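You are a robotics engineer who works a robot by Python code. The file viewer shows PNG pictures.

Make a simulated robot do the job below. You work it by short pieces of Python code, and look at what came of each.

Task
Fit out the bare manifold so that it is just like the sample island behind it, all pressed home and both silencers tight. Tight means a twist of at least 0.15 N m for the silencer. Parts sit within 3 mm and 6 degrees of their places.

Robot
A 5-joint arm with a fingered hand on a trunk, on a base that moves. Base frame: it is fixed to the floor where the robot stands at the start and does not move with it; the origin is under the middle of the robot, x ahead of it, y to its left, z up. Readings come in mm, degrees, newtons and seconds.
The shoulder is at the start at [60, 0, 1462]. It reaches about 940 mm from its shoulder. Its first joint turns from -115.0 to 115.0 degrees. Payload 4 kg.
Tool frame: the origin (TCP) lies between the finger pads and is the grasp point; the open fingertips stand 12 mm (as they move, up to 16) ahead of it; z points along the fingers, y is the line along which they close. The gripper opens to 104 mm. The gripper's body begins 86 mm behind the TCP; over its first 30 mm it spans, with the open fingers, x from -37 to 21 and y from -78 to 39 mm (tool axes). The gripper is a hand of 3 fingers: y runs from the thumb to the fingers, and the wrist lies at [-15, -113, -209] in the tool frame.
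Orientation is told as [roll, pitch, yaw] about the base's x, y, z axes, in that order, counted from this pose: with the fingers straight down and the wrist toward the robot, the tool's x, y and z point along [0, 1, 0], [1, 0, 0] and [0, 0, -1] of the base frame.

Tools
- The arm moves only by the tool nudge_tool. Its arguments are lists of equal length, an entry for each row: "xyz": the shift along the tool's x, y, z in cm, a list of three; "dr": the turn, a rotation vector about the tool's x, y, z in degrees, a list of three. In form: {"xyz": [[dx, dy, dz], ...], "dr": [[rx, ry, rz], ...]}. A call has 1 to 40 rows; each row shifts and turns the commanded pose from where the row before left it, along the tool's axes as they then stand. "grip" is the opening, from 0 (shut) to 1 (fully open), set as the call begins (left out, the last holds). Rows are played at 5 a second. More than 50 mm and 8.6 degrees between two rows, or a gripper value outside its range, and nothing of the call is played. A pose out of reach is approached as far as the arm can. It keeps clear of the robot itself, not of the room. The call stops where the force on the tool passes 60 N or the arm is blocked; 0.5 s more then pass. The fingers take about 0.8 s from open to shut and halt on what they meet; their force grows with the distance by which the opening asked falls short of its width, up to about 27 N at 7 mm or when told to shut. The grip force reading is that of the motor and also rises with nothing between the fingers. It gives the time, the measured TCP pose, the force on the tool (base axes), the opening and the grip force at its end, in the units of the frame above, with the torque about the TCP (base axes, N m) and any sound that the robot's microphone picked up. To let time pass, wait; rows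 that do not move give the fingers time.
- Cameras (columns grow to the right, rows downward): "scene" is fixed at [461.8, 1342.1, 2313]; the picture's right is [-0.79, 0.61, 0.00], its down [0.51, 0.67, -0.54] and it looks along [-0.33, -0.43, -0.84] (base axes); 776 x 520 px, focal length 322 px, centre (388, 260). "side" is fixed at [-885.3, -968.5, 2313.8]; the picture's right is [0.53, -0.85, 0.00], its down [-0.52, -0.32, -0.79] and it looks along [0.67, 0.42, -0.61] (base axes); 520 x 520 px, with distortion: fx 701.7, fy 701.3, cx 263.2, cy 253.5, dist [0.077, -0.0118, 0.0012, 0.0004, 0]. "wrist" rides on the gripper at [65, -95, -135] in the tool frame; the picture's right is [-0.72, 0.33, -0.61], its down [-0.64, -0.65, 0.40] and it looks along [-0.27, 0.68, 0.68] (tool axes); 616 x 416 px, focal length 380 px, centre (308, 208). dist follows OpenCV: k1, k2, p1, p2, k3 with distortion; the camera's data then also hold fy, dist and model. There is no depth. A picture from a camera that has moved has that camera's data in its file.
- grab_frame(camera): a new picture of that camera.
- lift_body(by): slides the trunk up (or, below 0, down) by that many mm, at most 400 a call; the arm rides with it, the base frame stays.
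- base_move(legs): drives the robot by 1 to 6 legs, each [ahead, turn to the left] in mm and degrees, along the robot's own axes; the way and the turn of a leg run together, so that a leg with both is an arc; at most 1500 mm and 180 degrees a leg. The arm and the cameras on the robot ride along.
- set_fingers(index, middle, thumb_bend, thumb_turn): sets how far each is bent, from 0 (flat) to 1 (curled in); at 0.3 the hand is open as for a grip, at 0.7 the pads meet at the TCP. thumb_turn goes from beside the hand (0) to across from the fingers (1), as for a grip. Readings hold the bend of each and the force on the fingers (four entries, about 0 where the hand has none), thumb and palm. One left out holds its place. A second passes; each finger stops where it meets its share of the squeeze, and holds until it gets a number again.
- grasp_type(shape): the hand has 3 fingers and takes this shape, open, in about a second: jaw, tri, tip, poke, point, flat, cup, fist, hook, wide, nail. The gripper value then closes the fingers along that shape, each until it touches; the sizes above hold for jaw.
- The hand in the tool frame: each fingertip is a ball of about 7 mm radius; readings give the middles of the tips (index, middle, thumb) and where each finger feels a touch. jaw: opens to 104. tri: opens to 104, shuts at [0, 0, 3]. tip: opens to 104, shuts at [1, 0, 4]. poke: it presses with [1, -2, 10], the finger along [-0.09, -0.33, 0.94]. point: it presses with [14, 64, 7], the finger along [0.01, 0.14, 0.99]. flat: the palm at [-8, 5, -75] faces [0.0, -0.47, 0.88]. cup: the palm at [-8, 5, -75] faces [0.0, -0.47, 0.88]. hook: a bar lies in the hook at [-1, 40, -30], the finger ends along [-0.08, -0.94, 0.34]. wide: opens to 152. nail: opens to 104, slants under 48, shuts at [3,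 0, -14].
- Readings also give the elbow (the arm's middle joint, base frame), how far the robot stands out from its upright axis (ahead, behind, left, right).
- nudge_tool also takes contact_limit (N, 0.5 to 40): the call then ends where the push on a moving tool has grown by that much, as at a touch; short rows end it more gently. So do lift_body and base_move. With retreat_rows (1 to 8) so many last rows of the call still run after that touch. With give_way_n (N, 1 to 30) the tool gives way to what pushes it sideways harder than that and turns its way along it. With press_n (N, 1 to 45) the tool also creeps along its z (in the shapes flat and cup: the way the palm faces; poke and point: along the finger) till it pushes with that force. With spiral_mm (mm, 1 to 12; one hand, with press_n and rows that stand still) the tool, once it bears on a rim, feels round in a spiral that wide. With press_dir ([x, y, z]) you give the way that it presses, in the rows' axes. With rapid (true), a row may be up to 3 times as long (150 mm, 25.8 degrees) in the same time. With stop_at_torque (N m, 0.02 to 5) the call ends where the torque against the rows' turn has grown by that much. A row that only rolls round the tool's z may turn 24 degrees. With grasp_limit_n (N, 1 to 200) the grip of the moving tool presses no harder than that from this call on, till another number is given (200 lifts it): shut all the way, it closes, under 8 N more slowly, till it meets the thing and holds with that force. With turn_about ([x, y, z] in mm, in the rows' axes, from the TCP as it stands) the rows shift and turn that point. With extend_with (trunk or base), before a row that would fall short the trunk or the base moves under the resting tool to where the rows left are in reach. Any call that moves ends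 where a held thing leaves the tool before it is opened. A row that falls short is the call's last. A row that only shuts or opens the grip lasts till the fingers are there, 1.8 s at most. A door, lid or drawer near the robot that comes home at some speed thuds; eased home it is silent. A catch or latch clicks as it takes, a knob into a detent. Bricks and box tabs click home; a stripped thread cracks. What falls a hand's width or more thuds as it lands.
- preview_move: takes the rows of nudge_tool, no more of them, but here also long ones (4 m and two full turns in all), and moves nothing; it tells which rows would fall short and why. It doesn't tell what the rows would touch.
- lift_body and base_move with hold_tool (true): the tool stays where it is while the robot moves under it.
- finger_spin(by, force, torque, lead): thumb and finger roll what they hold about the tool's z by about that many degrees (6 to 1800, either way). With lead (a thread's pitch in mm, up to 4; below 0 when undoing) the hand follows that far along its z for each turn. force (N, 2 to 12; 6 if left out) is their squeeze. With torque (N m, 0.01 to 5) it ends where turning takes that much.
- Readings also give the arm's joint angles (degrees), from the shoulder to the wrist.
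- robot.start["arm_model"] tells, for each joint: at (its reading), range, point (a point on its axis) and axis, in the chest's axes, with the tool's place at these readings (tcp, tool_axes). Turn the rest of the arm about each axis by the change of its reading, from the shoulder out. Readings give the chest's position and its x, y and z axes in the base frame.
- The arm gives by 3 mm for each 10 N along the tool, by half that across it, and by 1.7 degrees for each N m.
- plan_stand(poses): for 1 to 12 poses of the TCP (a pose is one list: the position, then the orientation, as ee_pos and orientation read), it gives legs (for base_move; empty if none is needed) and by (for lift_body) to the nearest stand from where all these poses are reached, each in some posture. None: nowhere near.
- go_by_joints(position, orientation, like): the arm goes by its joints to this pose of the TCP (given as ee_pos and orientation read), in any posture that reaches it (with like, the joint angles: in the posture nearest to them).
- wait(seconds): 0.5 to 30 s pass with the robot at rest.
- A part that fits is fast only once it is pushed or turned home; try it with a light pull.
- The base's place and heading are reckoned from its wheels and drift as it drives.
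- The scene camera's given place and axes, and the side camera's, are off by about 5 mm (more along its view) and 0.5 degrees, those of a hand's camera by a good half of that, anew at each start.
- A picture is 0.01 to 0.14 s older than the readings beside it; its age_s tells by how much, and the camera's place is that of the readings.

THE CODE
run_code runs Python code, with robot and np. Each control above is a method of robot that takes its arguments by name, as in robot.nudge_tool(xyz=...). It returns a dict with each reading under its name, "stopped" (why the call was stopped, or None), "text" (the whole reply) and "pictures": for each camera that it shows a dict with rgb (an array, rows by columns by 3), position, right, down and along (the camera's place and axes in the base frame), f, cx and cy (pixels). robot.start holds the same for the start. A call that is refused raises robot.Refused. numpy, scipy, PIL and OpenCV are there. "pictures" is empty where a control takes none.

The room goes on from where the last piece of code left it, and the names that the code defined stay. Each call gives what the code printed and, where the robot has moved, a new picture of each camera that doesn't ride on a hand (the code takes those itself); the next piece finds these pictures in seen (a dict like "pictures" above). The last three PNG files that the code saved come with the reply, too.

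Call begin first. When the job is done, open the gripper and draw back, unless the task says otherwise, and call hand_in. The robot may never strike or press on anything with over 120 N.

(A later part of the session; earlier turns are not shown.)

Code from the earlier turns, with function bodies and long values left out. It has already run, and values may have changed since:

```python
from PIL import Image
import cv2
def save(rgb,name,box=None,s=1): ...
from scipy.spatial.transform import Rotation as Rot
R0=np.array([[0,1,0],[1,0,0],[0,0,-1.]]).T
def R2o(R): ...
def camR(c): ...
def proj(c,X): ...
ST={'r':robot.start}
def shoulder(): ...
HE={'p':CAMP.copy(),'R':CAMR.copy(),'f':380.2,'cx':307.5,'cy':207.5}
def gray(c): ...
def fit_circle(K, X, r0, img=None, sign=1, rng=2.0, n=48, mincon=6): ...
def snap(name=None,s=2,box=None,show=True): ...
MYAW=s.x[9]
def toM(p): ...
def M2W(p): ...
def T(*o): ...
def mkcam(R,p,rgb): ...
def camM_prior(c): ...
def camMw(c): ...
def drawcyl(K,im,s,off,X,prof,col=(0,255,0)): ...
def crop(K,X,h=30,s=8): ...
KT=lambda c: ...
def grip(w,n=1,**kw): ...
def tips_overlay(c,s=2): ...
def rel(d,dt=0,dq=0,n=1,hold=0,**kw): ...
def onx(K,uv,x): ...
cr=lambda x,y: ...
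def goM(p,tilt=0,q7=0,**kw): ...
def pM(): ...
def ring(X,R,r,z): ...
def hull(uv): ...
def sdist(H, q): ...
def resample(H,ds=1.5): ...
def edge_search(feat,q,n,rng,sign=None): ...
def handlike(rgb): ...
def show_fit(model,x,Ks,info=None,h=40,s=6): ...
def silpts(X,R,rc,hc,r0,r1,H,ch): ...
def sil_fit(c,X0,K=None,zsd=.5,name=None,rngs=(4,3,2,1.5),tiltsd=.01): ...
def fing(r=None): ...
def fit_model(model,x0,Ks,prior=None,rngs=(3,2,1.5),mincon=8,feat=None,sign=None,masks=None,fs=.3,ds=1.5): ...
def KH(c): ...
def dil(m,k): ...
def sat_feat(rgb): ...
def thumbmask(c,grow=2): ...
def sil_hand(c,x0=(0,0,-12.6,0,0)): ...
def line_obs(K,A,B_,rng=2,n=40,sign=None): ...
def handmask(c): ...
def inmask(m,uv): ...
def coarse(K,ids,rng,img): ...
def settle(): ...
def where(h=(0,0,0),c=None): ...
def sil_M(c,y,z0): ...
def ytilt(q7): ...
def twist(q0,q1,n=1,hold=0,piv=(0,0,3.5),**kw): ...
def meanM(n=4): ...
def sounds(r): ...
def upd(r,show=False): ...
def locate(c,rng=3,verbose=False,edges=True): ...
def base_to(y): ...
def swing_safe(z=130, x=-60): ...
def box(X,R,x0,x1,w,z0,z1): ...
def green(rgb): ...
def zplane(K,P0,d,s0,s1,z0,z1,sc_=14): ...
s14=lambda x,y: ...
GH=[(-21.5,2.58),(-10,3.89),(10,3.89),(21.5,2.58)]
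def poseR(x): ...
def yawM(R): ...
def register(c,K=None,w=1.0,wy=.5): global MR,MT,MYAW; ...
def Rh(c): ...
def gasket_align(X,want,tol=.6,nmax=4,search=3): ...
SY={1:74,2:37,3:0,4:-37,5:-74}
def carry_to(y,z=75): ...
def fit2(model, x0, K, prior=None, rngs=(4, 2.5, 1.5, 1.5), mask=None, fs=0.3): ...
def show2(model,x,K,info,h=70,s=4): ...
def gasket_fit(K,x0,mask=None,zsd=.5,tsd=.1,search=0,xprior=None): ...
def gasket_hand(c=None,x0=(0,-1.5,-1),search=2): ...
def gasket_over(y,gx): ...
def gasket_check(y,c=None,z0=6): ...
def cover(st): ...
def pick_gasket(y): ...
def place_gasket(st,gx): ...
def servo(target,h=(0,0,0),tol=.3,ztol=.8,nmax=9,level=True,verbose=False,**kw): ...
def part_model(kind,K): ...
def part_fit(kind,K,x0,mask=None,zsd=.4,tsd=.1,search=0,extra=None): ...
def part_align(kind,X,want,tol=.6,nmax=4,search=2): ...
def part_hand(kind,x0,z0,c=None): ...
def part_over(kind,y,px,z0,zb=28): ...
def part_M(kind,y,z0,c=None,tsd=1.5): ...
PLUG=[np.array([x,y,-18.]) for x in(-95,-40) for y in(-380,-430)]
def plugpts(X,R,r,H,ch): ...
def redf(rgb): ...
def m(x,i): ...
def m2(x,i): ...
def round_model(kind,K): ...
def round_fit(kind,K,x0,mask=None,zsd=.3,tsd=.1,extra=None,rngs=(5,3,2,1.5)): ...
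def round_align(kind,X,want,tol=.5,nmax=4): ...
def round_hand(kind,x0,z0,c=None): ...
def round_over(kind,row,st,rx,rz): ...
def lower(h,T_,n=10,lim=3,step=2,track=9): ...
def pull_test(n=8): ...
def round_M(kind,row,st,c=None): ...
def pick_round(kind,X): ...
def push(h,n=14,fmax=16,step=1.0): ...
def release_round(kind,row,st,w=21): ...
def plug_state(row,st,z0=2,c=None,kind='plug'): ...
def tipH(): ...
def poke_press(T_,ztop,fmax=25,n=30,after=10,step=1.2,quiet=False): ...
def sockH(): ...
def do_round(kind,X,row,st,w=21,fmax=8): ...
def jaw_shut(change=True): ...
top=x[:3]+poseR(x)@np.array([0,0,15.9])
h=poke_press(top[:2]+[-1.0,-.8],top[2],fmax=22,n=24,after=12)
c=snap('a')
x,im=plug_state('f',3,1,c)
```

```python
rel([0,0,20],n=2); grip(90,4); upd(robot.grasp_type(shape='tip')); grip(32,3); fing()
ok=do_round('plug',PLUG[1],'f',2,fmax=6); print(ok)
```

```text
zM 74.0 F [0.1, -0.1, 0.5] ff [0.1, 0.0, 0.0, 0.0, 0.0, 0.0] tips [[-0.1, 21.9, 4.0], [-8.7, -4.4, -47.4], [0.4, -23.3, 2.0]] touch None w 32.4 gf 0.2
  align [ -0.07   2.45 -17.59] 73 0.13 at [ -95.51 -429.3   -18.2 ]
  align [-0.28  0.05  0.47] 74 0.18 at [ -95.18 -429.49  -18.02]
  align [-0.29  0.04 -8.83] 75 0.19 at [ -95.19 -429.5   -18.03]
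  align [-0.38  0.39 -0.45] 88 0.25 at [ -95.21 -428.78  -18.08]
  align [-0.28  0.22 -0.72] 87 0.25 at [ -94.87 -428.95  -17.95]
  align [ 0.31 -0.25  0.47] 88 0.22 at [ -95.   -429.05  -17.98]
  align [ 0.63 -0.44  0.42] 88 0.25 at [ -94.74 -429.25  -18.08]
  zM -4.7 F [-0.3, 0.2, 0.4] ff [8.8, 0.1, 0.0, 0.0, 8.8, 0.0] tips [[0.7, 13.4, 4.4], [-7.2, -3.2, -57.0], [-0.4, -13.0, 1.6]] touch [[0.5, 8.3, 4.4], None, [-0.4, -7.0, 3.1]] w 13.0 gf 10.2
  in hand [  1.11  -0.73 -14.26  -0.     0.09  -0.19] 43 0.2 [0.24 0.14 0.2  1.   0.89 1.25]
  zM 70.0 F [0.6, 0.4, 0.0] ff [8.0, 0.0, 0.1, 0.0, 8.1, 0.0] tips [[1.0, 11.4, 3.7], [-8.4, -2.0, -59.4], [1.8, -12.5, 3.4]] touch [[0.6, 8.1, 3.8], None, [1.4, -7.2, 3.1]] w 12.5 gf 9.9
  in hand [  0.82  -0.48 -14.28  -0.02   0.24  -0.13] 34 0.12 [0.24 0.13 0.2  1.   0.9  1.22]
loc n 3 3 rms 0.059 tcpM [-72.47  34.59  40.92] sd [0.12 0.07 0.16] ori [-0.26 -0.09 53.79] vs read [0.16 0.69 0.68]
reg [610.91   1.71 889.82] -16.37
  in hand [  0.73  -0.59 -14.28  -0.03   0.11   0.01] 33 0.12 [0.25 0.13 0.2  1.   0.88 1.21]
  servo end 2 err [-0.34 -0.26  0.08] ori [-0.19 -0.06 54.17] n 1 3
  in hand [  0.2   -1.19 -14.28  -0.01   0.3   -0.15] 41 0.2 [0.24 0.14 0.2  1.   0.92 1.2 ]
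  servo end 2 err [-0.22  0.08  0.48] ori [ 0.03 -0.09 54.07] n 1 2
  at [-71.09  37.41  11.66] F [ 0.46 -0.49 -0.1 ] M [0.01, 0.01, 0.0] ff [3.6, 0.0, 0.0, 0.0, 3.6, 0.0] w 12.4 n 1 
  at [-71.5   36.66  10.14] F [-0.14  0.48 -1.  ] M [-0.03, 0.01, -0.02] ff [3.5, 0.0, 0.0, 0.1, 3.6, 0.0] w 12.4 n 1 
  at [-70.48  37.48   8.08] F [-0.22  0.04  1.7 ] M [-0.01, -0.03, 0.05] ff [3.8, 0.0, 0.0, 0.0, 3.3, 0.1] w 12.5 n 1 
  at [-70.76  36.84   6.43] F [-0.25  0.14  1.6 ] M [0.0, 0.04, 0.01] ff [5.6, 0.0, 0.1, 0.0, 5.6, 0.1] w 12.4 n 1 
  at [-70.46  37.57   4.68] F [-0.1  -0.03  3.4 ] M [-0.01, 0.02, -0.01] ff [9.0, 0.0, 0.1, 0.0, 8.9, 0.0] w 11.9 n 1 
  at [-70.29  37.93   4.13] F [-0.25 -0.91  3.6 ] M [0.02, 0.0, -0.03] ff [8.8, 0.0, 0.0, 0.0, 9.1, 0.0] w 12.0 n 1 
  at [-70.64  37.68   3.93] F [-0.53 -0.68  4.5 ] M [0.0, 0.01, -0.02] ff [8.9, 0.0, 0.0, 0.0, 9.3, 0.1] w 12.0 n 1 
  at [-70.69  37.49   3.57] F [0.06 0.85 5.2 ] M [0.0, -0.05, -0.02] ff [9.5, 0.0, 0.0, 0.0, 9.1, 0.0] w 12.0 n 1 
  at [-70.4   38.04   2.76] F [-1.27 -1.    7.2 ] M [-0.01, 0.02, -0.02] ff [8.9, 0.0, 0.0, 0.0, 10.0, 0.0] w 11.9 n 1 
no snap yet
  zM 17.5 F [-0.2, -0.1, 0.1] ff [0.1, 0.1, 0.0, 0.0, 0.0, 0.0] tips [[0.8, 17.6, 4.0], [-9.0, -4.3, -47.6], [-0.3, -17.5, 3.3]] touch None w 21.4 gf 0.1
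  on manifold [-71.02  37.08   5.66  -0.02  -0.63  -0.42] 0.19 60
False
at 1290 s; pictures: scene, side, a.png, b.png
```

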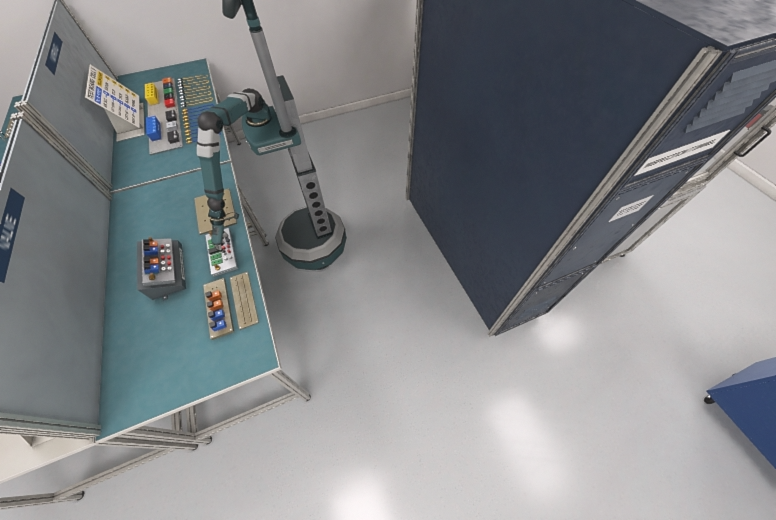

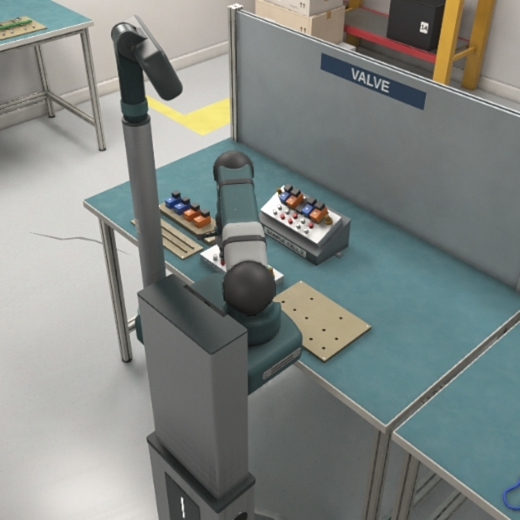

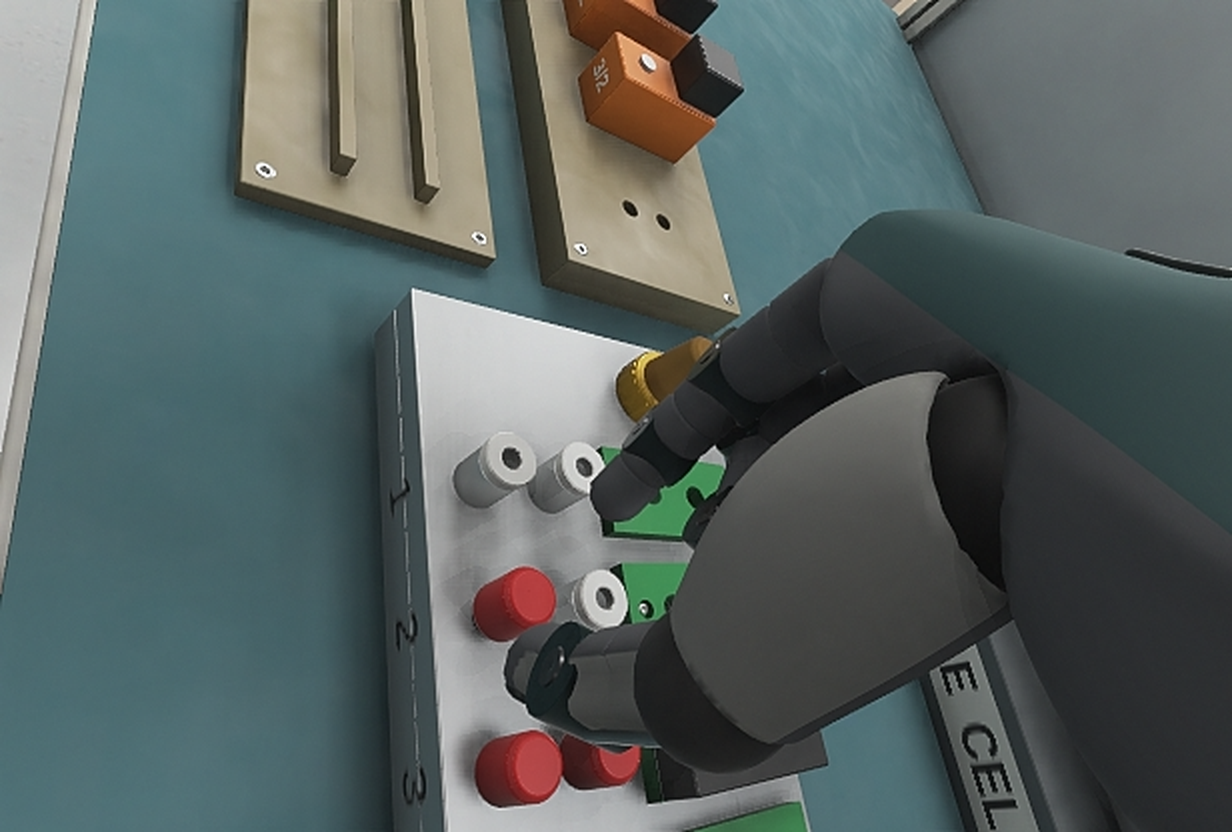

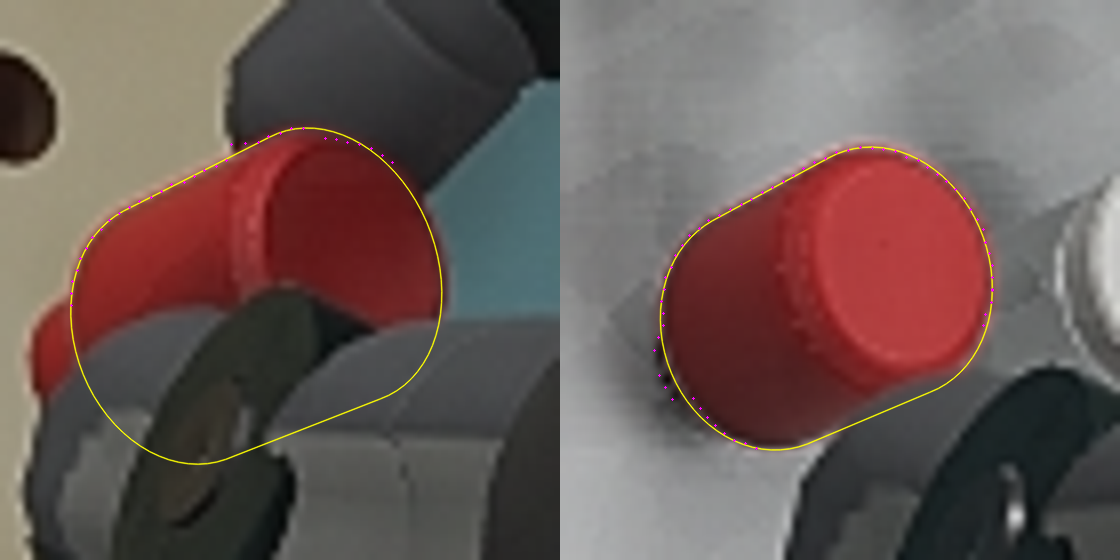

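```python
rel([0,0,26],n=2); jaw_shut()
x,im=plug_state('f',2,5)
top=x[:3]+poseR(x)@np.array([0,0,15.9]); print(top)
h=poke_press(top[:2]+[-.3,-.8],top[2],fmax=22,n=24,after=14); print(h); fing()
c=snap('a'); x,im=plug_state('f',2,1,c); save(im,'b.png')
```

```text
zM 73.6 F [0.2, -0.2, 0.5] ff [0.1, 0.1, 0.0, 0.0, 0.1, 0.0] tips [[6.1, 0.6, 3.8], [-8.3, 1.3, 3.5], [-0.1, -2.4, 2.4]] touch None w 0.1 gf 27.2
  state [-71.1   37.08   5.99  -0.01  -0.22  -1.56] 0.14
[-71.53  37.14  21.88]
  servo end 1 err [-0.29  0.3   0.45] ori [-0.09 -0.07 53.53] n 2 2
  tip [-71.84  35.53  23.32] F [ 0.01  0.   -0.25] [6.1, 0.6, 3.8] None
  tip [-72.31  35.53  22.67] F [-0.11  0.01  0.1 ] [6.1, 0.6, 3.8] None
  tip [-72.37  35.34  21.89] F [0.55 0.19 0.06] [6.1, 0.6, 3.8] None
  tip [-72.38  35.65  21.47] F [0.66 0.   1.66] [6.1, 0.6, 3.8] None
  tip [-72.31  36.37  20.77] F [-0.12  0.79  4.43] [6.1, 0.6, 3.8] None
  tip [-72.07  36.44  20.49] F [-0.2   0.86  5.83] [6.1, 0.6, 3.8] None
  tip [-72.17  36.49  20.88] F [-0.31  1.11  8.05] [6.1, 0.6, 3.8] None
  tip [-70.89  38.19  20.82] F [-0.07  0.83  9.26] [6.0, 2.1, 3.2] None
  tip [-70.95  38.07  20.27] F [ 0.09  1.69 10.68] [6.0, 2.1, 3.2] None
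  >> {'heard': 'snap'}
  tip [-70.85  37.71  16.86] F [-0.25  0.42  7.54] [6.0, 2.1, 3.2] None
  tip [-70.52  38.21  16.19] F [-0.67  0.74  8.09] [6.0, 2.1, 3.2] None
  tip [-71.08  36.83  15.66] F [-0.31  0.01 10.53] [5.8, 0.9, 3.6] None
  tip [-70.81  37.13  15.37] F [-0.34 -0.56 13.03] [5.8, 0.9, 3.6] None
  tip [-70.85  37.08  15.38] F [-0.53 -1.07 12.72] [5.8, 0.9, 3.6] None
  tip [-71.15  36.93  15.49] F [ 1.07 -0.99 14.28] [5.8, 0.9, 3.6] None
True
  zM 53.6 F [-0.6, 0.7, 0.3] ff [0.1, 0.0, 0.0, 0.1, 0.0, 0.0] tips [[5.5, 1.1, 4.5], [-8.3, 1.3, 3.5], [-1.6, -3.1, 2.2]] touch None w 0.1 gf 27.0
  state [-71.14  36.98   0.54  -0.01   0.12  -2.08] 0.1
at 1319 s; pictures: scene, side, a.png, b.png
```

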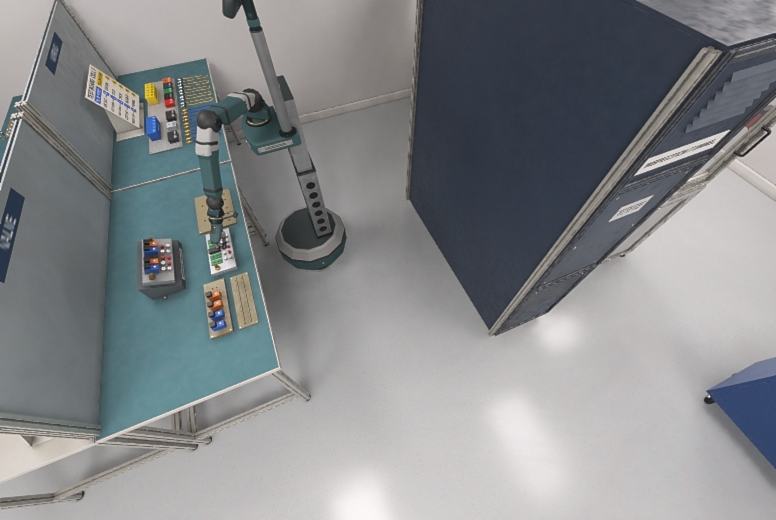

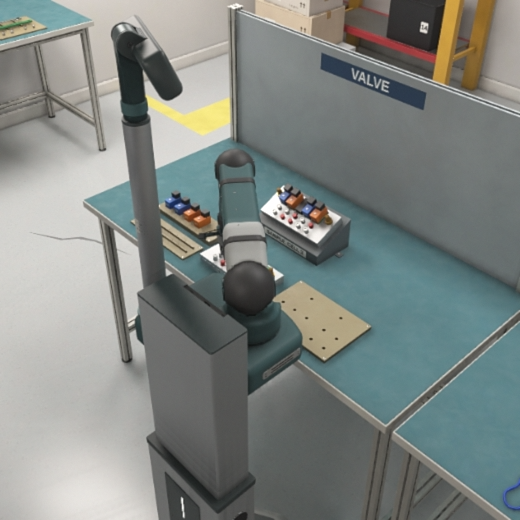

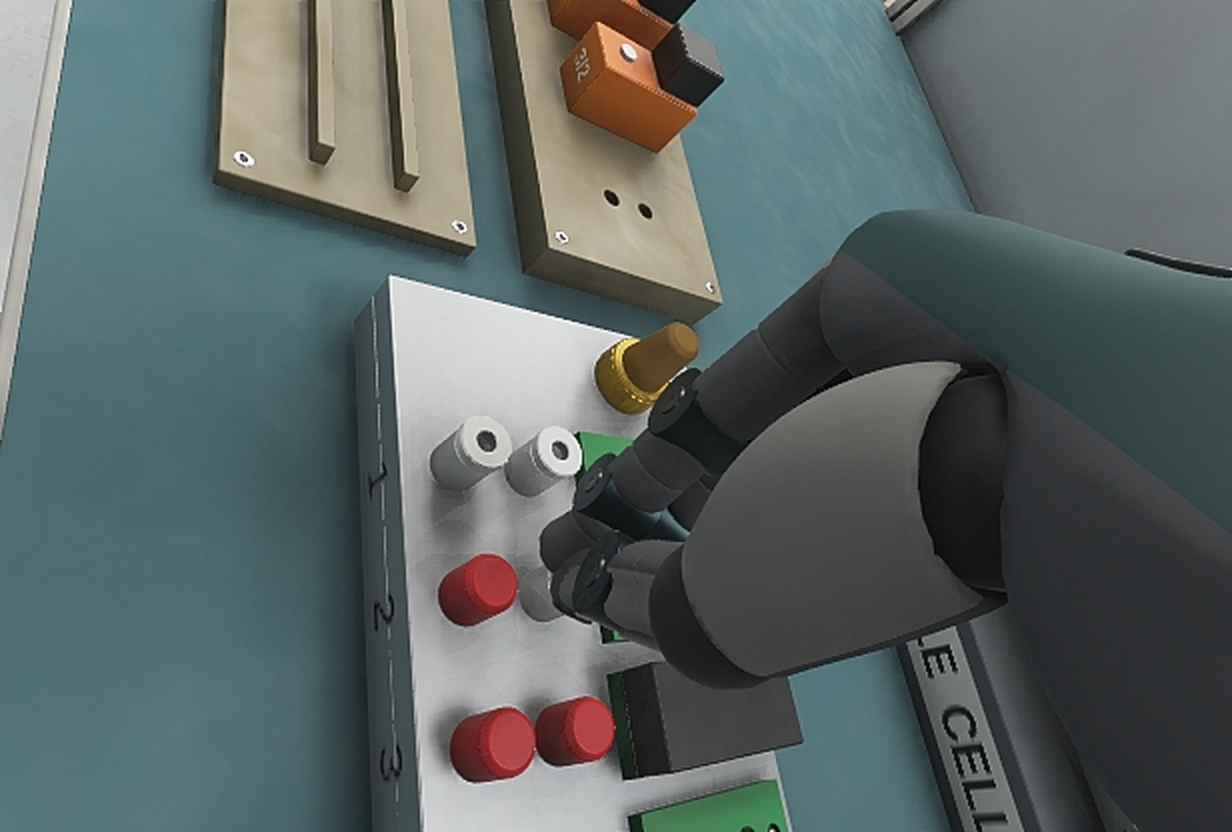

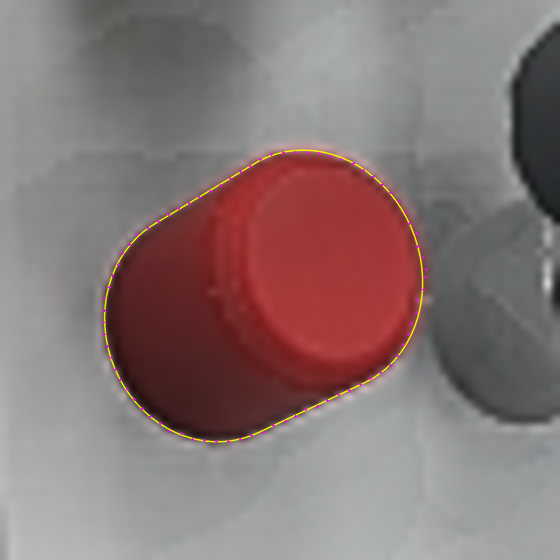

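```python
h=poke_press([-71,74],18.8,fmax=12,n=14,after=12,quiet=True)
h=poke_press([-71,-37],18.8,fmax=12,n=14,after=12,quiet=True)
goM([-60,-60,75]); settle(); c=snap('a'); K=locate(c,verbose=True)
for row,st,kind in (('f',1,'fit'),('r',1,'fit'),('f',2,'plug'),('r',2,'fit'),('f',3,'plug'),('r',3,'plug'),('f',4,'fit'),('f',5,'fit')):
    print(row,st,end=''); round_M(kind,row,st,c)
print(ST['r']['robot x, y, heading'],ST['r']['stands out'],ST['r']['joint angles'])
```

```text
servo end 4 err [-0.47  0.18 -0.78] ori [ 0.05  0.1  54.91] n 1 2
  press [-71.  74.] [(0.1, 20.3), (0.0, 18.8), (2.8, 18.4), (4.0, 19.2), (5.9, 19.3), (7.7, 19.2), (9.2, 19.9), (10.5, 20.0), (14.5, 19.8)] 
  servo end 1 err [-0.07 -0.41  0.11] ori [-0.05  0.07 49.07] n 2 3
  press [-71. -37.] [(1.0, 20.4), (4.1, 20.2), (6.8, 19.9), (9.0, 20.1), (10.8, 19.9), (12.7, 19.6)] 
loc n 5 3 rms 0.056 tcpM [-57.82 -59.75  76.78] sd [0.13 0.05 0.2 ] ori [-0.11 -0.13 47.31] vs read [ 0.49  0.28 -0.36]
f 1  on manifold [-71.    74.     0.53  -0.04  -0.13  -0.22] 0.21 106
r 1  on manifold [-46.99  73.99   0.64  -0.01   0.14  -0.02] 0.2 98
f 2  on manifold [-71.05  37.04   0.02   0.    -0.36  -0.58] 0.12 68
r 2  on manifold [-46.99  36.99   0.62   0.03   0.21  -0.07] 0.18 127
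f 3  on manifold [-71.01   0.01  -0.38  -0.02   0.23  -0.09] 0.09 70
r 3  on manifold [-47.01   0.01  -0.19  -0.03  -0.06  -0.14] 0.09 65
f 4  on manifold [-70.99 -36.99   0.19   0.02  -0.64   0.2 ] 0.19 160
f 5  on manifold [-70.99 -74.     0.59  -0.01   0.08  -0.55] 0.21 156
[-15.4, -333.1, -16.3] [491.0, 286.0, 483.0, 326.0] [-47.2, 57.9, 0.0, 100.6, 0.0, -15.6, -0.2]
at 1346 s; pictures: scene, side, a.png
```

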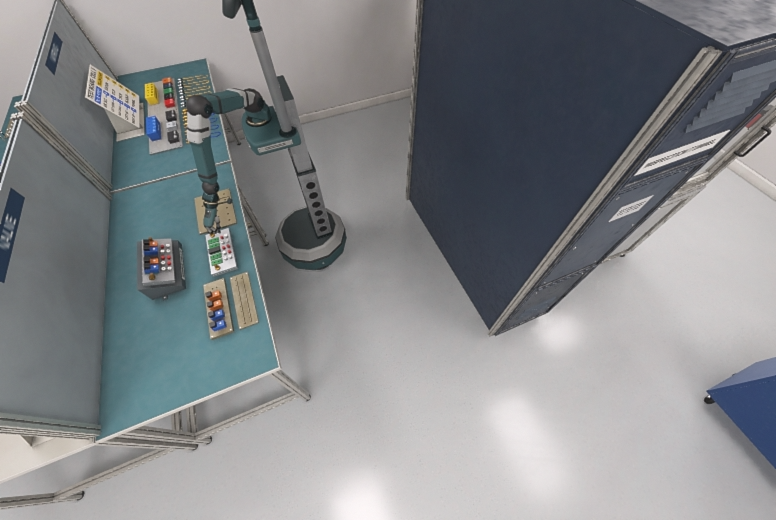

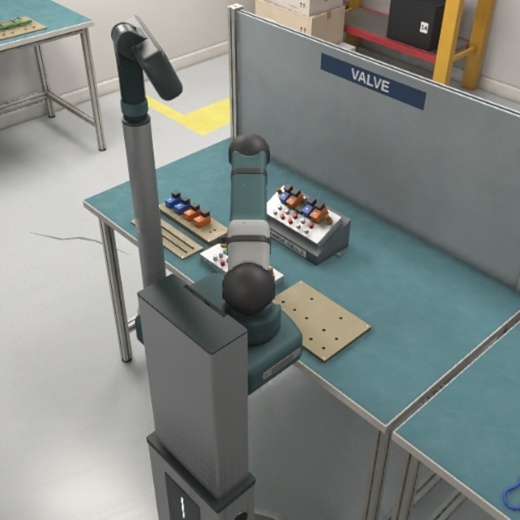

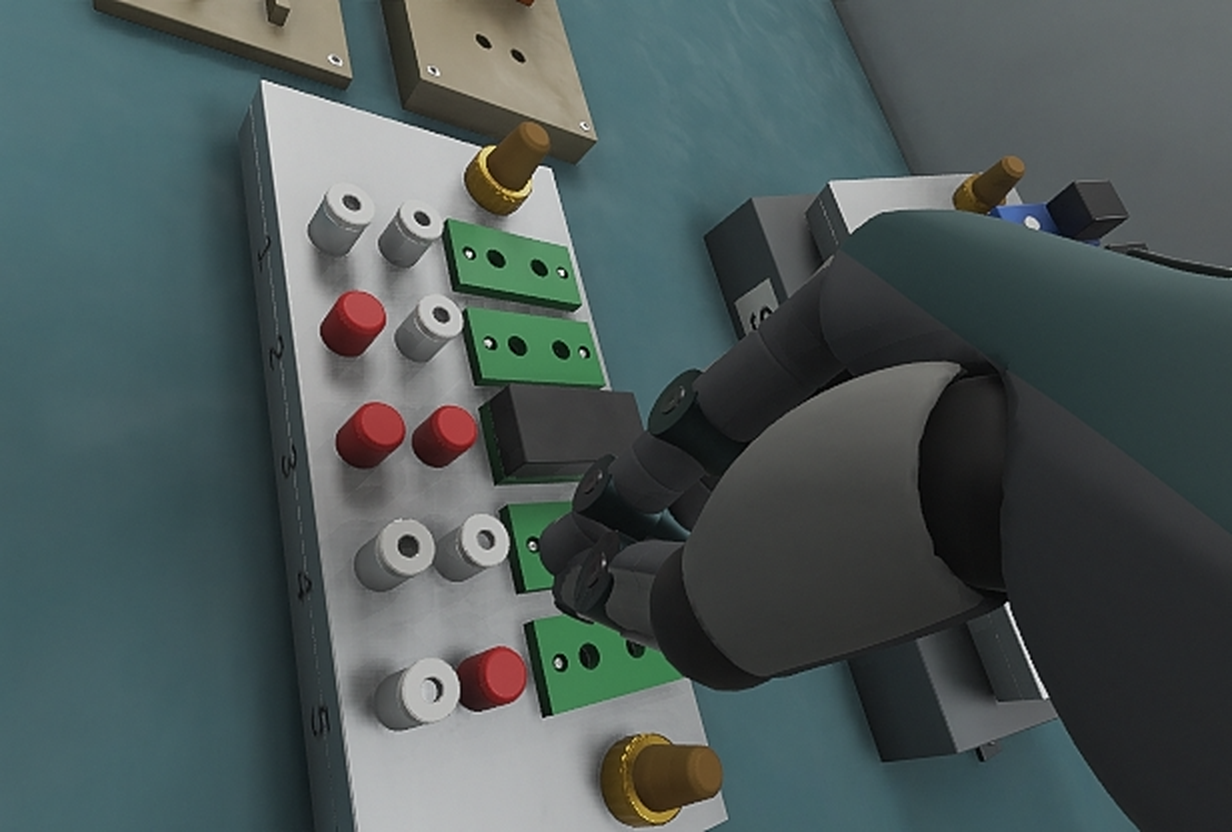

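```python
grip(74,3)
OBS={}
def meas_holes(c,K):
    img=gray(K); hm=handmask(c)
    for st in (1,2,4,5):
        for x_ in (-10,10):
            X_=np.array([x_,SY[st],5.2]); 
            if inmask(dil(hm,8),proj(K,X_))[0]: continue
            f=fit_circle(K,X_,4.6,img,sign=1,rng=1.5)
            if f: OBS.setdefault((st,x_),[]).append(np.r_[f[0][:2],f[1],f[2]])
for p_ in ([-60,-60,75],[-40,-130,70],[-30,-60,62],[-30,-10,62]):
    goM(p_); settle(); c=snap(); K=locate(c,verbose=True); meas_holes(c,K)
for k in OBS: print(k,np.array(OBS[k]).round(2).tolist())
snap('a')
```

```text
loc n 5 3 rms 0.063 tcpM [-60.47 -60.29  75.41] sd [0.13 0.05 0.21] ori [-0.09 -0.09 47.39] vs read [-0.79  0.36  0.46]
loc n 4 3 rms 0.042 tcpM [ -39.99 -129.95   69.7 ] sd [0.1  0.06 0.18] ori [-0.03 -0.02 40.82] vs read [0.28 0.06 0.13]
loc n 5 3 rms 0.034 tcpM [-30.55 -60.04  61.09] sd [0.09 0.04 0.17] ori [-0.05  0.28 45.14] vs read [-0.3   0.04  0.13]
loc n 4 3 rms 0.073 tcpM [-29.77 -11.9   61.7 ] sd [0.07 0.04 0.13] ori [-0.02 -0.08 48.29] vs read [ 0.62  0.36 -0.3 ]
(1, -10) [[-9.75, 74.47, 4.03, 0.16], [-9.72, 74.73, 3.98, 0.18], [-9.71, 74.49, 4.04, 0.14], [-9.76, 74.35, 4.05, 0.1]]
(1, 10) [[10.3, 74.19, 3.95, 0.19], [10.35, 74.58, 3.93, 0.26], [10.41, 74.22, 4.06, 0.13], [10.41, 74.14, 4.05, 0.12]]
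(2, -10) [[-9.27, 37.1, 4.05, 0.14], [-9.27, 37.38, 4.06, 0.15], [-9.17, 37.11, 4.05, 0.12], [-9.13, 37.03, 4.06, 0.08]]
(2, 10) [[10.84, 37.54, 4.08, 0.16], [10.79, 37.68, 4.05, 0.15], [10.94, 37.5, 4.03, 0.12], [10.94, 37.4, 4.1, 0.12]]
(4, -10) [[-9.69, -36.47, 4.03, 0.09], [-9.67, -36.33, 4.04, 0.1], [-9.72, -36.59, 4.05, 0.08], [-9.81, -37.37, 4.61, 0.42]]
(4, 10) [[10.37, -36.52, 4.0, 0.13], [10.39, -36.32, 4.05, 0.13], [10.39, -36.6, 4.02, 0.1]]
(5, -10) [[-9.4, -73.89, 4.03, 0.08], [-9.49, -73.66, 4.06, 0.11], [-9.49, -73.97, 4.06, 0.07]]
(5, 10) [[10.52, -73.71, 3.86, 0.34], [10.6, -73.71, 4.04, 0.12], [10.63, -74.07, 4.07, 0.08]]
at 1353 s; pictures: scene, side, a.png
```

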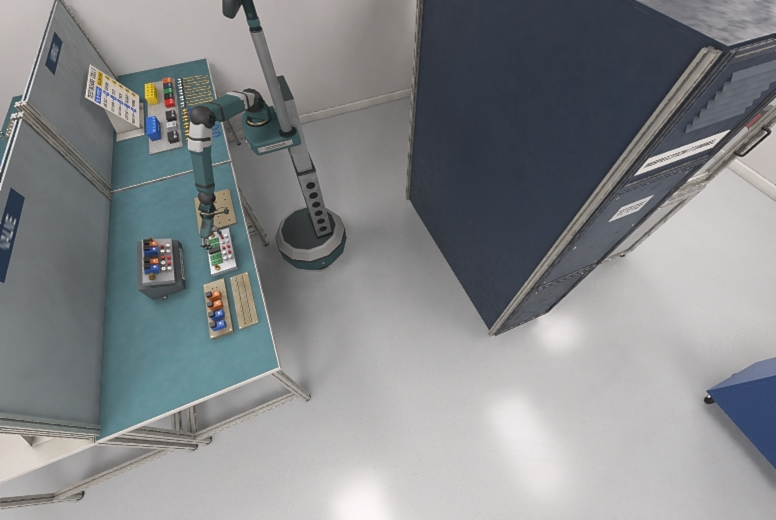

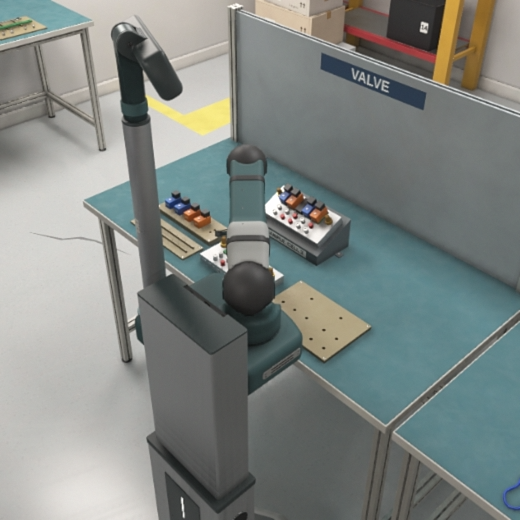

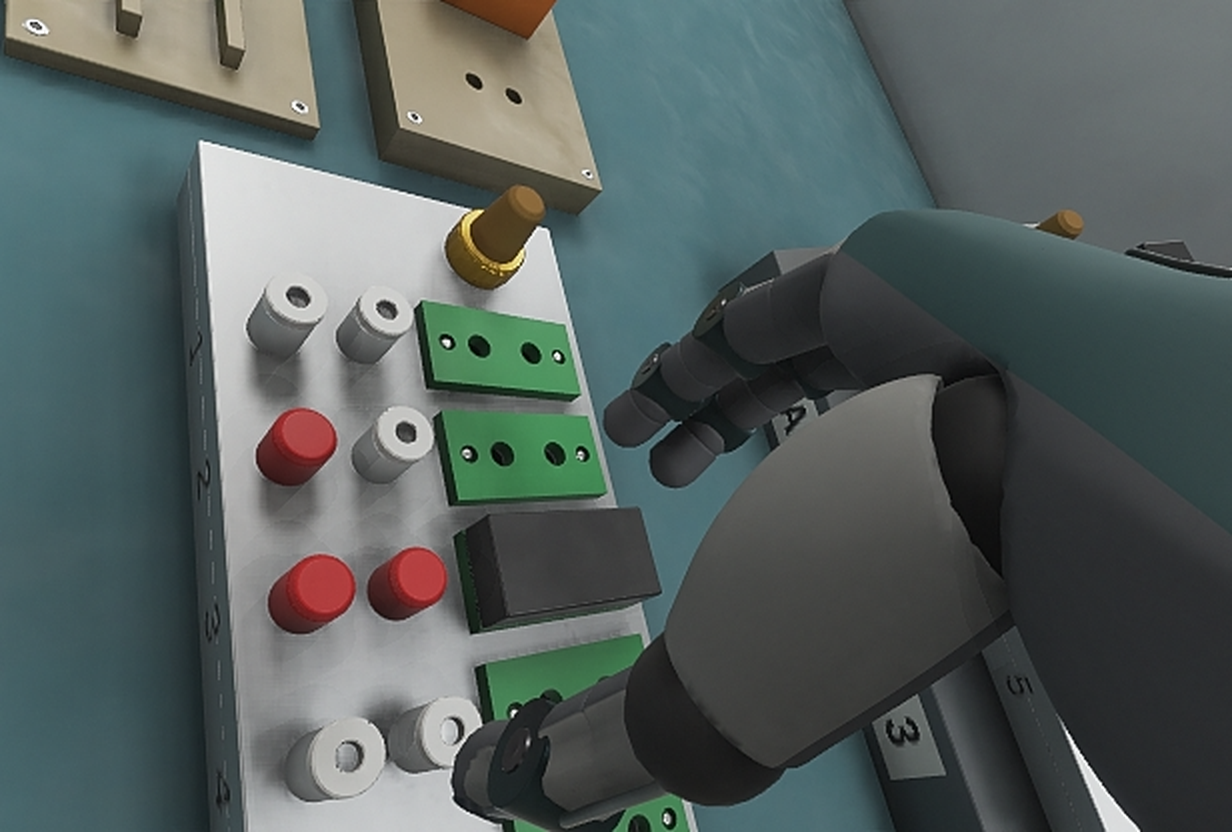

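```python
def baseM():
    x,y,hd=ST['r']['robot x, y, heading']; return np.r_[toM([x,y,0])[:2],hd-MYAW]
rel([0,0,140],n=5); goM([-30,-490,200]); print(baseM())
r=upd(robot.base_move(legs=[[-90,0],[0,45]])); print(r['stopped'],baseM(),pM(),ST['r']['joint angles'])
sh=toM(shoulder()); goM([-110,sh[1]+15,200]); print(pM(),ST['r']['joint angles'])
```

```text
[-506.59 -497.74    0.07]
None [-598.27 -498.92   43.87] [-261.31 -159.31  200.08] [0.7, 25.5, 0.0, 139.8, 0.0, -21.9, -0.4]
[-108.97 -442.03  199.78] [44.0, 27.6, 0.0, 135.3, 0.0, -20.0, 0.2]
at 1364 s; pictures: scene, side
```

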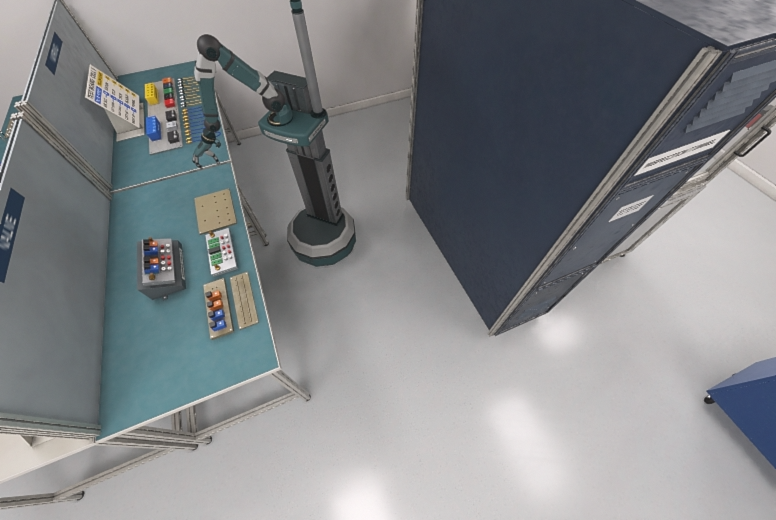

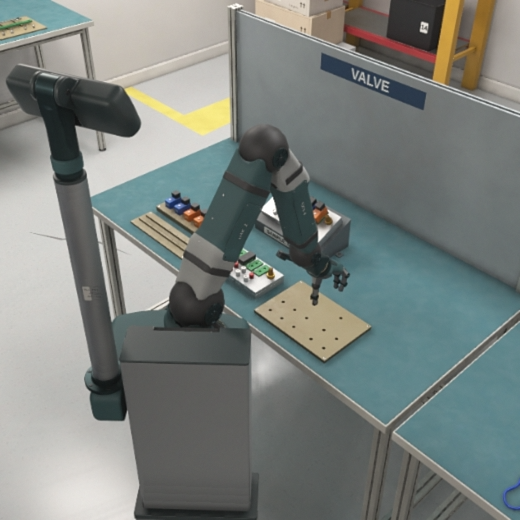

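```python
r=upd(robot.base_move(legs=[[0,float(90-baseM()[2])]])); print(r['stopped'],baseM(),pM())
if abs(baseM()[2]-90)>.6: r=upd(robot.base_move(legs=[[0,float(90-baseM()[2])]])); print(r['stopped'],baseM(),pM())
sh=toM(shoulder()); goM([-60,sh[1]+15,200]); print(pM(),ST['r']['joint angles'])
base_to(-74-15); goM([-20,toM(shoulder())[1]+15,100]); settle()
c=snap('a'); K=locate(c,rng=16,verbose=True)
Kp=camM_prior(c); print(baseM())
```

```text
None [-598.18 -495.66   89.77] [-294.9  -112.37  200.08]
[ -59.39 -423.83  202.28] [89.6, 35.4, 0.0, 117.3, 0.0, -9.9, -0.3]
base: shoulder [-593.    -82.41  452.72] heading 89.58
loc n 1 2 rms 0.025 tcpM [-29.54 -58.91  99.83] sd [0.17 0.15 0.31] ori [-0.09 -0.08  1.31] vs read [  9.3  -11.07   0.65]
[-591.97 -144.9    89.77]
at 1374 s; pictures: scene, side, a.png
```

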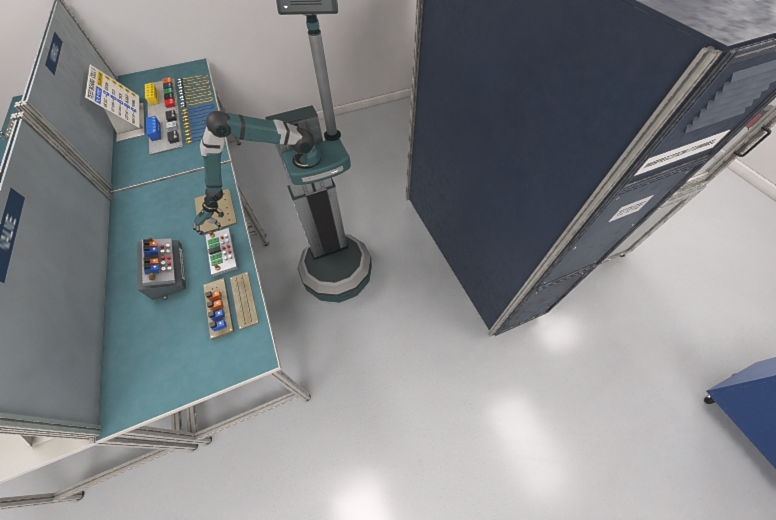

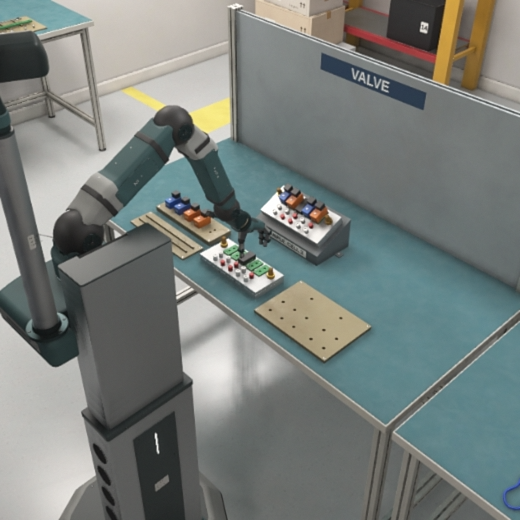

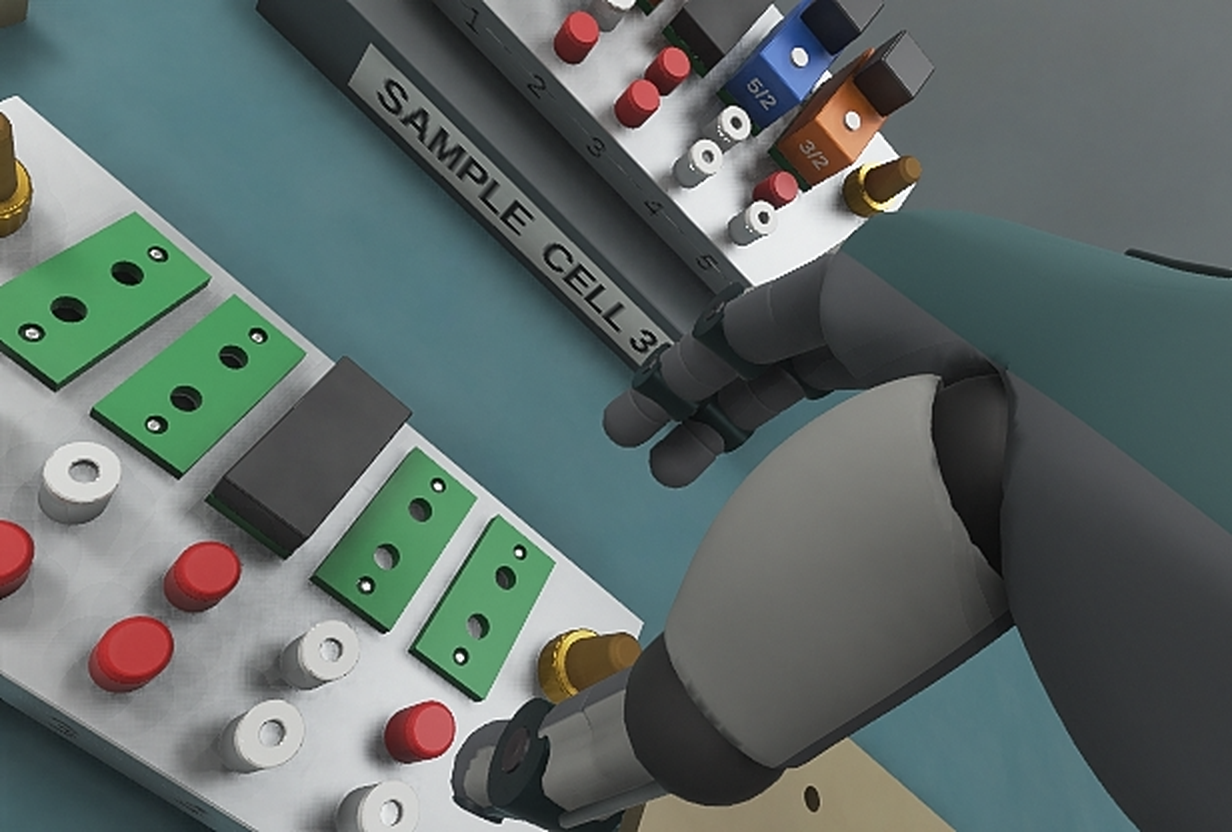

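```python
locate_old=locate
OBJ={'r3':('plug',[-47,0,-.2]),'r5':('plug',[-47,-74,-.3]),'f3':('plug',[-71,0,-.3]),'f2':('plug',[-71,37,-.1]),
     'r1':('fit',[-47,74,.6]),'r2':('fit',[-47,37,.6]),'r4':('fit',[-47,-37,.6]),'f1':('fit',[-71,74,.6]),'f4':('fit',[-71,-37,.5]),'f5':('fit',[-71,-74,.6]),
     'plate':('plate',[0,0,6.5]),'top':('top',[0,0,0]),
     'g1':('gasket',[0,74.15,5.7,-.7]),'g2':('gasket',[.5,37.1,5.7,1.1]),'g4':('gasket',[0,-36.7,5.7,0]),'g5':('gasket',[.2,-74.05,5.7,0])}
def feats(rgb):
    F=rgb.astype(float); return {'Fg':np.sqrt(F)*16,'W':F.min(2),'G':green(rgb)}
def obj_groups(kind,x,Ft):
    x=np.array(list(x)+[0]*(6-len(x)),float); R=poseR(x); X=x[:3]
    if kind=='plug': return [([np.vstack([ring(X,R,7.62,0),ring(X,R,7.62,14.3),ring(X,R,6,15.9)])],Ft['Fg'],None,8,1.)]
    if kind=='fit': return [([np.vstack([ring(X,R,7.68,0),ring(X,R,7.75,18.1)])],Ft['Fg'],None,8,.4),([ring(X,R,7.75,18.2)],Ft['W'],-1,12,.6),([ring(X,R,2.95,18.2)],Ft['W'],1,15,.6)]
    if kind=='plate': return [([box(X,R,-27.8,27.8,27.55,0,13)],Ft['Fg'],None,10,.5)]
    if kind=='top': return [([np.array([[a,b,0.] for a in(-86.9,36.72) for b in(-134.77,134.8)])],Ft['Fg'],None,14,.5)]
    if kind=='gasket': return [([box(X,R,-28,28,28,-6,0)],Ft['G'],-1,3,.3)]+[([ring(X+R@[a,0,0],R,r+.03,0)],Ft['G'],1,4,.6) for a,r in GH]
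    if kind=='valve': return [([box(X,R,-27.5,27.5,27.35,0,28.7),box(X,R,3.1,26.4,22.9,28.7,48.9)],Ft['Fg'],None,8,.4),([ring(X+R@[-14,0,0],R,4.15,31.9)],Ft['W'],-1,10,.8)]
def heldmask(c):
    m=handmask(c).astype(np.uint8); px=ST.get('inhand')
    if px is not None:
        K=KH(c); R=poseR(px)
        for P_ in (box(px[:3],R,-29,29,30,-1,30),box(px[:3],R,2,28,25,28,50),box(px[:3],R,-15,15,10,-15,0)):
            cv2.fillConvexPoly(m,np.round(hull(proj(K,P_))).astype(np.int32),1)
        m=dil(m,2)
    return m>0
def locate(c,rng=3,verbose=False,edges=True,yawsd=.3,skip=(),show=None):
    K=camM_prior(c); Ft=feats(c['rgb']); hm=heldmask(c); piv=toM(c['p']); G=[]; names=[]
    for nm,(kind,x) in OBJ.items():
        if nm in skip: continue
        if kind!='top':
            X=np.array(x[:3],float)+[0,0,8]; uv=proj(K,X)[0]
            if (X-K['position'])@K['along']<40 or not(-15<uv[0]<630 and -15<uv[1]<430): continue
        g=obj_groups(kind,x,Ft); G+=g; names+=[nm]*len(g)
    x0=np.zeros(6)
    if rng>3:
        F=c['rgb'].astype(float); red=(F[...,0]>1.6*F[...,1]+8)&(F[...,2]>.6*F[...,1]); grn=(F[...,1]>1.35*F[...,0])&(F[...,1]>1.2*F[...,2]); wh=(F.min(2)>105)&(F.max(2)-F.min(2)<22)
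        def score(d):
            s=0
            for kind,im in(('plug',red),('gasket',grn),('top',wh|red|grn)):
                m=np.zeros((416,616),np.uint8)
                for nm,(k_,x) in OBJ.items():
                    if k_==kind and nm in names: cv2.fillConvexPoly(m,np.round(hull(proj(K,G[names.index(nm)][0][0]+d))).astype(np.int32),1)
                m=(m>0)&~hm; s+=(1 if kind!='top' else .5)*(2*(m&im).sum()-m.sum())
            return s
        best=np.zeros(3)
        for R_,st_ in((rng,3),(2,1)):
            cand=[best+[dx,dy,0] for dx in np.arange(-R_,R_+.1,st_) for dy in np.arange(-R_,R_+.1,st_)]; best=cand[int(np.argmax([score(d) for d in cand]))]
        x0[:3]=best
    def m(x):
        R=Rot.from_rotvec(np.radians(x[3:])).as_matrix(); return [([(P_-piv)@R.T+piv+x[:3] for P_ in g[0]],)+g[1:] for g in G]
    x,info=fit2(m,x0,K,prior=lambda x:np.r_[(x[:2]-x0[:2])/3,x[2]/.8,x[3:5]/.1,x[5]/yawsd],mask=hm,rngs=(4,2.5,1.5) if rng<=3 else (5,3,2,1.5))
    if show:
        im=cv2.resize(c['rgb'],None,fx=2,fy=2,interpolation=cv2.INTER_CUBIC)
        for g in m(x):
            for P_ in g[0]: cv2.polylines(im,[np.round(((hull(proj(K,P_))+.5)*2-.5)*16).astype(np.int32)],True,(255,255,0),1,cv2.LINE_AA,4)
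        for gi,hi,e,w in info['data']:
            for p_ in e: cv2.circle(im,tuple(np.round((p_+.5)*2-.5).astype(int)),1,(255,0,255),-1)
        Image.fromarray(im).save(show+'.png')
    R=Rot.from_rotvec(np.radians(x[3:])).as_matrix(); K=mkcam(R.T@camR(K),R.T@(K['position']-piv-x[:3])+piv,c['rgb'])
    K['n']=info['n']; K['ne']=len(set(names[d[0]] for d in info['data'] if len(d[2])>8)); K['rms']=info['mad']; K['sd']=info['sd']
    K['Rt']=camR(K)@HE['R'].T; K['pt']=K['position']-K['Rt']@HE['p']; K['Rh']=K['Rt']@R0.T
    if verbose: print('loc n',K['n'],K['ne'],'mad',K['rms'],'tcpM',K['pt'],'sd',K['sd'][:3],'ori',R2o(K['Rt']),'vs read',toM(c['p'])-K['pt'])
    return K
from PIL import Image
import time; t0=time.time()
c=snap(); K=locate(c,rng=18,verbose=True,yawsd=2,show='a'); print(time.time()-t0)
register(c,K,w=1,wy=1)
c=snap(); K=locate(c,verbose=True); print(time.time()-t0); K=locate_old(c,verbose=True)
```

```text
loc n 2224 13 mad 0.2 tcpM [-29.37 -58.96 100.  ] sd [0.08 0.08 0.1 ] ori [-0.03  0.    1.36] vs read [  9.13 -11.02   0.47]
5.8588151931762695
reg [617.64 -12.46 889.91] -17.66
loc n 2262 14 mad 0.21 tcpM [-29.34 -58.98  99.98] sd [0.08 0.08 0.09] ori [-0.02  0.01  1.36] vs read [-0.03  0.02  0.4 ]
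9.932464122772217
loc n 1 2 rms 0.013 tcpM [-29.38 -59.01  99.93] sd [0.18 0.15 0.31] ori [-0.02 -0.04  1.43] vs read [0.   0.05 0.45]
at 1374 s; pictures: a.png
```

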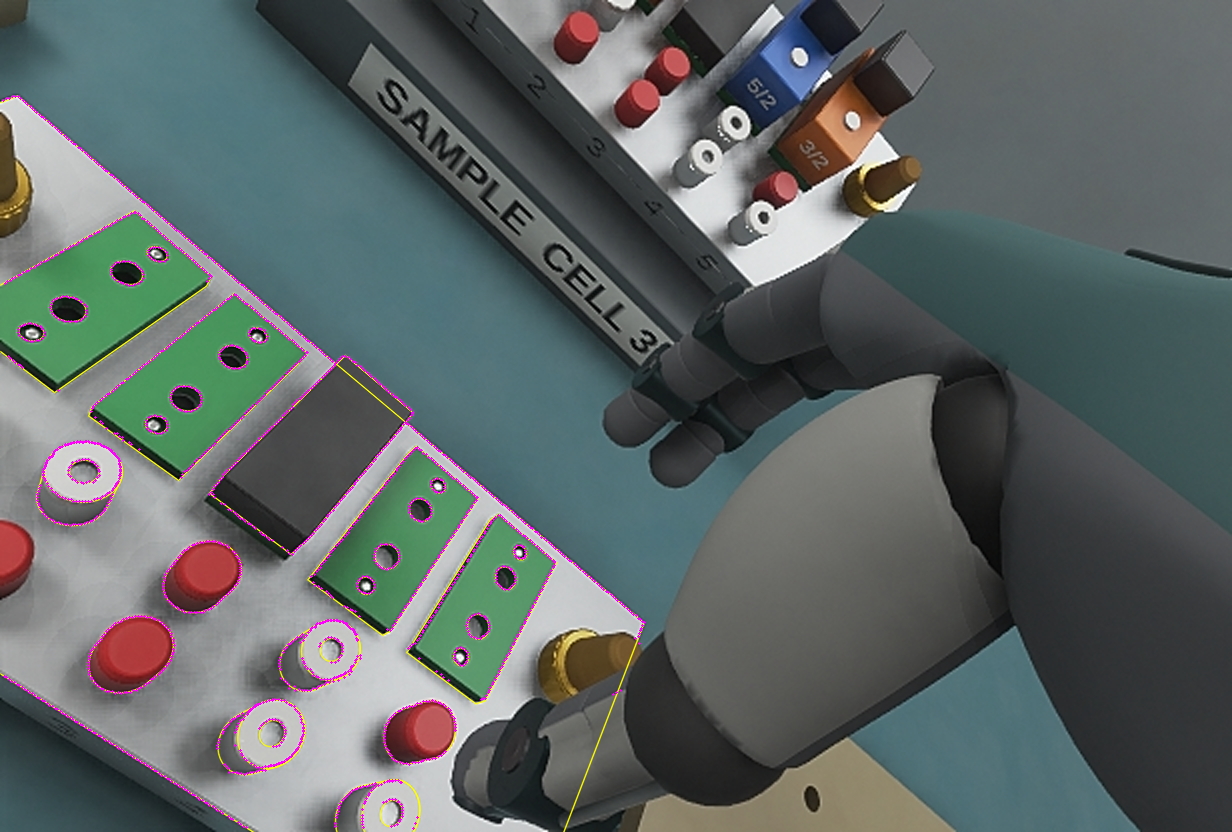

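```python
c=snap(); K=locate(c,verbose=True,skip=('g1','g2','g4','g5'))
for nm in ('g1','g2','g4','g5'):
    x0=OBJ[nm][1]; x,info,im=gasket_fit(K,x0,handmask(c),zsd=.3); print(nm,x0,x,info['mad']); OBJ[nm]=('gasket',list(x[:4]))
VT={'o1':[35,270,-9.7],'o2':[35,325,-9.7],'b1':[35,380,-9.7],'b2':[35,435,-9.7]}
def valve_over(nm):
    X=VT[nm]
    if pM()[2]<95: rel([0,0,100-pM()[2]],n=3)
    grip(80,2,grasp_limit_n=12); goM([20,toM(shoulder())[1]+15,100]); base_to(X[1]+1.5-15); goM([X[0],X[1]+1.5,85],contact_limit=3); settle()
    c=snap('a'); x,info,im=part_fit('valve',camM_prior(c),X,handmask(c),search=12); print(x,info['mad'],info['n'],'hand yaw',yawM(c['R'])); save(im,'b.png'); return x
vx=valve_over('o1')
```

```text
loc n 1356 10 mad 0.17 tcpM [-29.37 -58.91  99.88] sd [0.08 0.09 0.1 ] ori [-0.08 -0.02  1.32] vs read [-0.   -0.05  0.5 ]
g1 [0, 74.15, 5.7, -0.7] [ 0.   73.84  5.73 -0.93 -0.   -0.  ] 0.1
g2 [0.5, 37.1, 5.7, 1.1] [ 0.71 37.01  5.46  1.02  0.01  0.02] 0.12
g4 [0, -36.7, 5.7, 0] [  0.19 -36.64   5.48  -0.08  -0.     0.02] 0.2
g5 [0.2, -74.05, 5.7, 0] [  0.37 -73.95   5.53  -0.31   0.01   0.02] 0.21
base: shoulder [-606.35  264.39  452.76] heading 90.52
[ 34.26 273.01 -10.07  -0.38   0.03   0.04] 0.2 272 hand yaw -0.6476211533776285
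at 1380 s; pictures: scene, side, a.png, b.png
```

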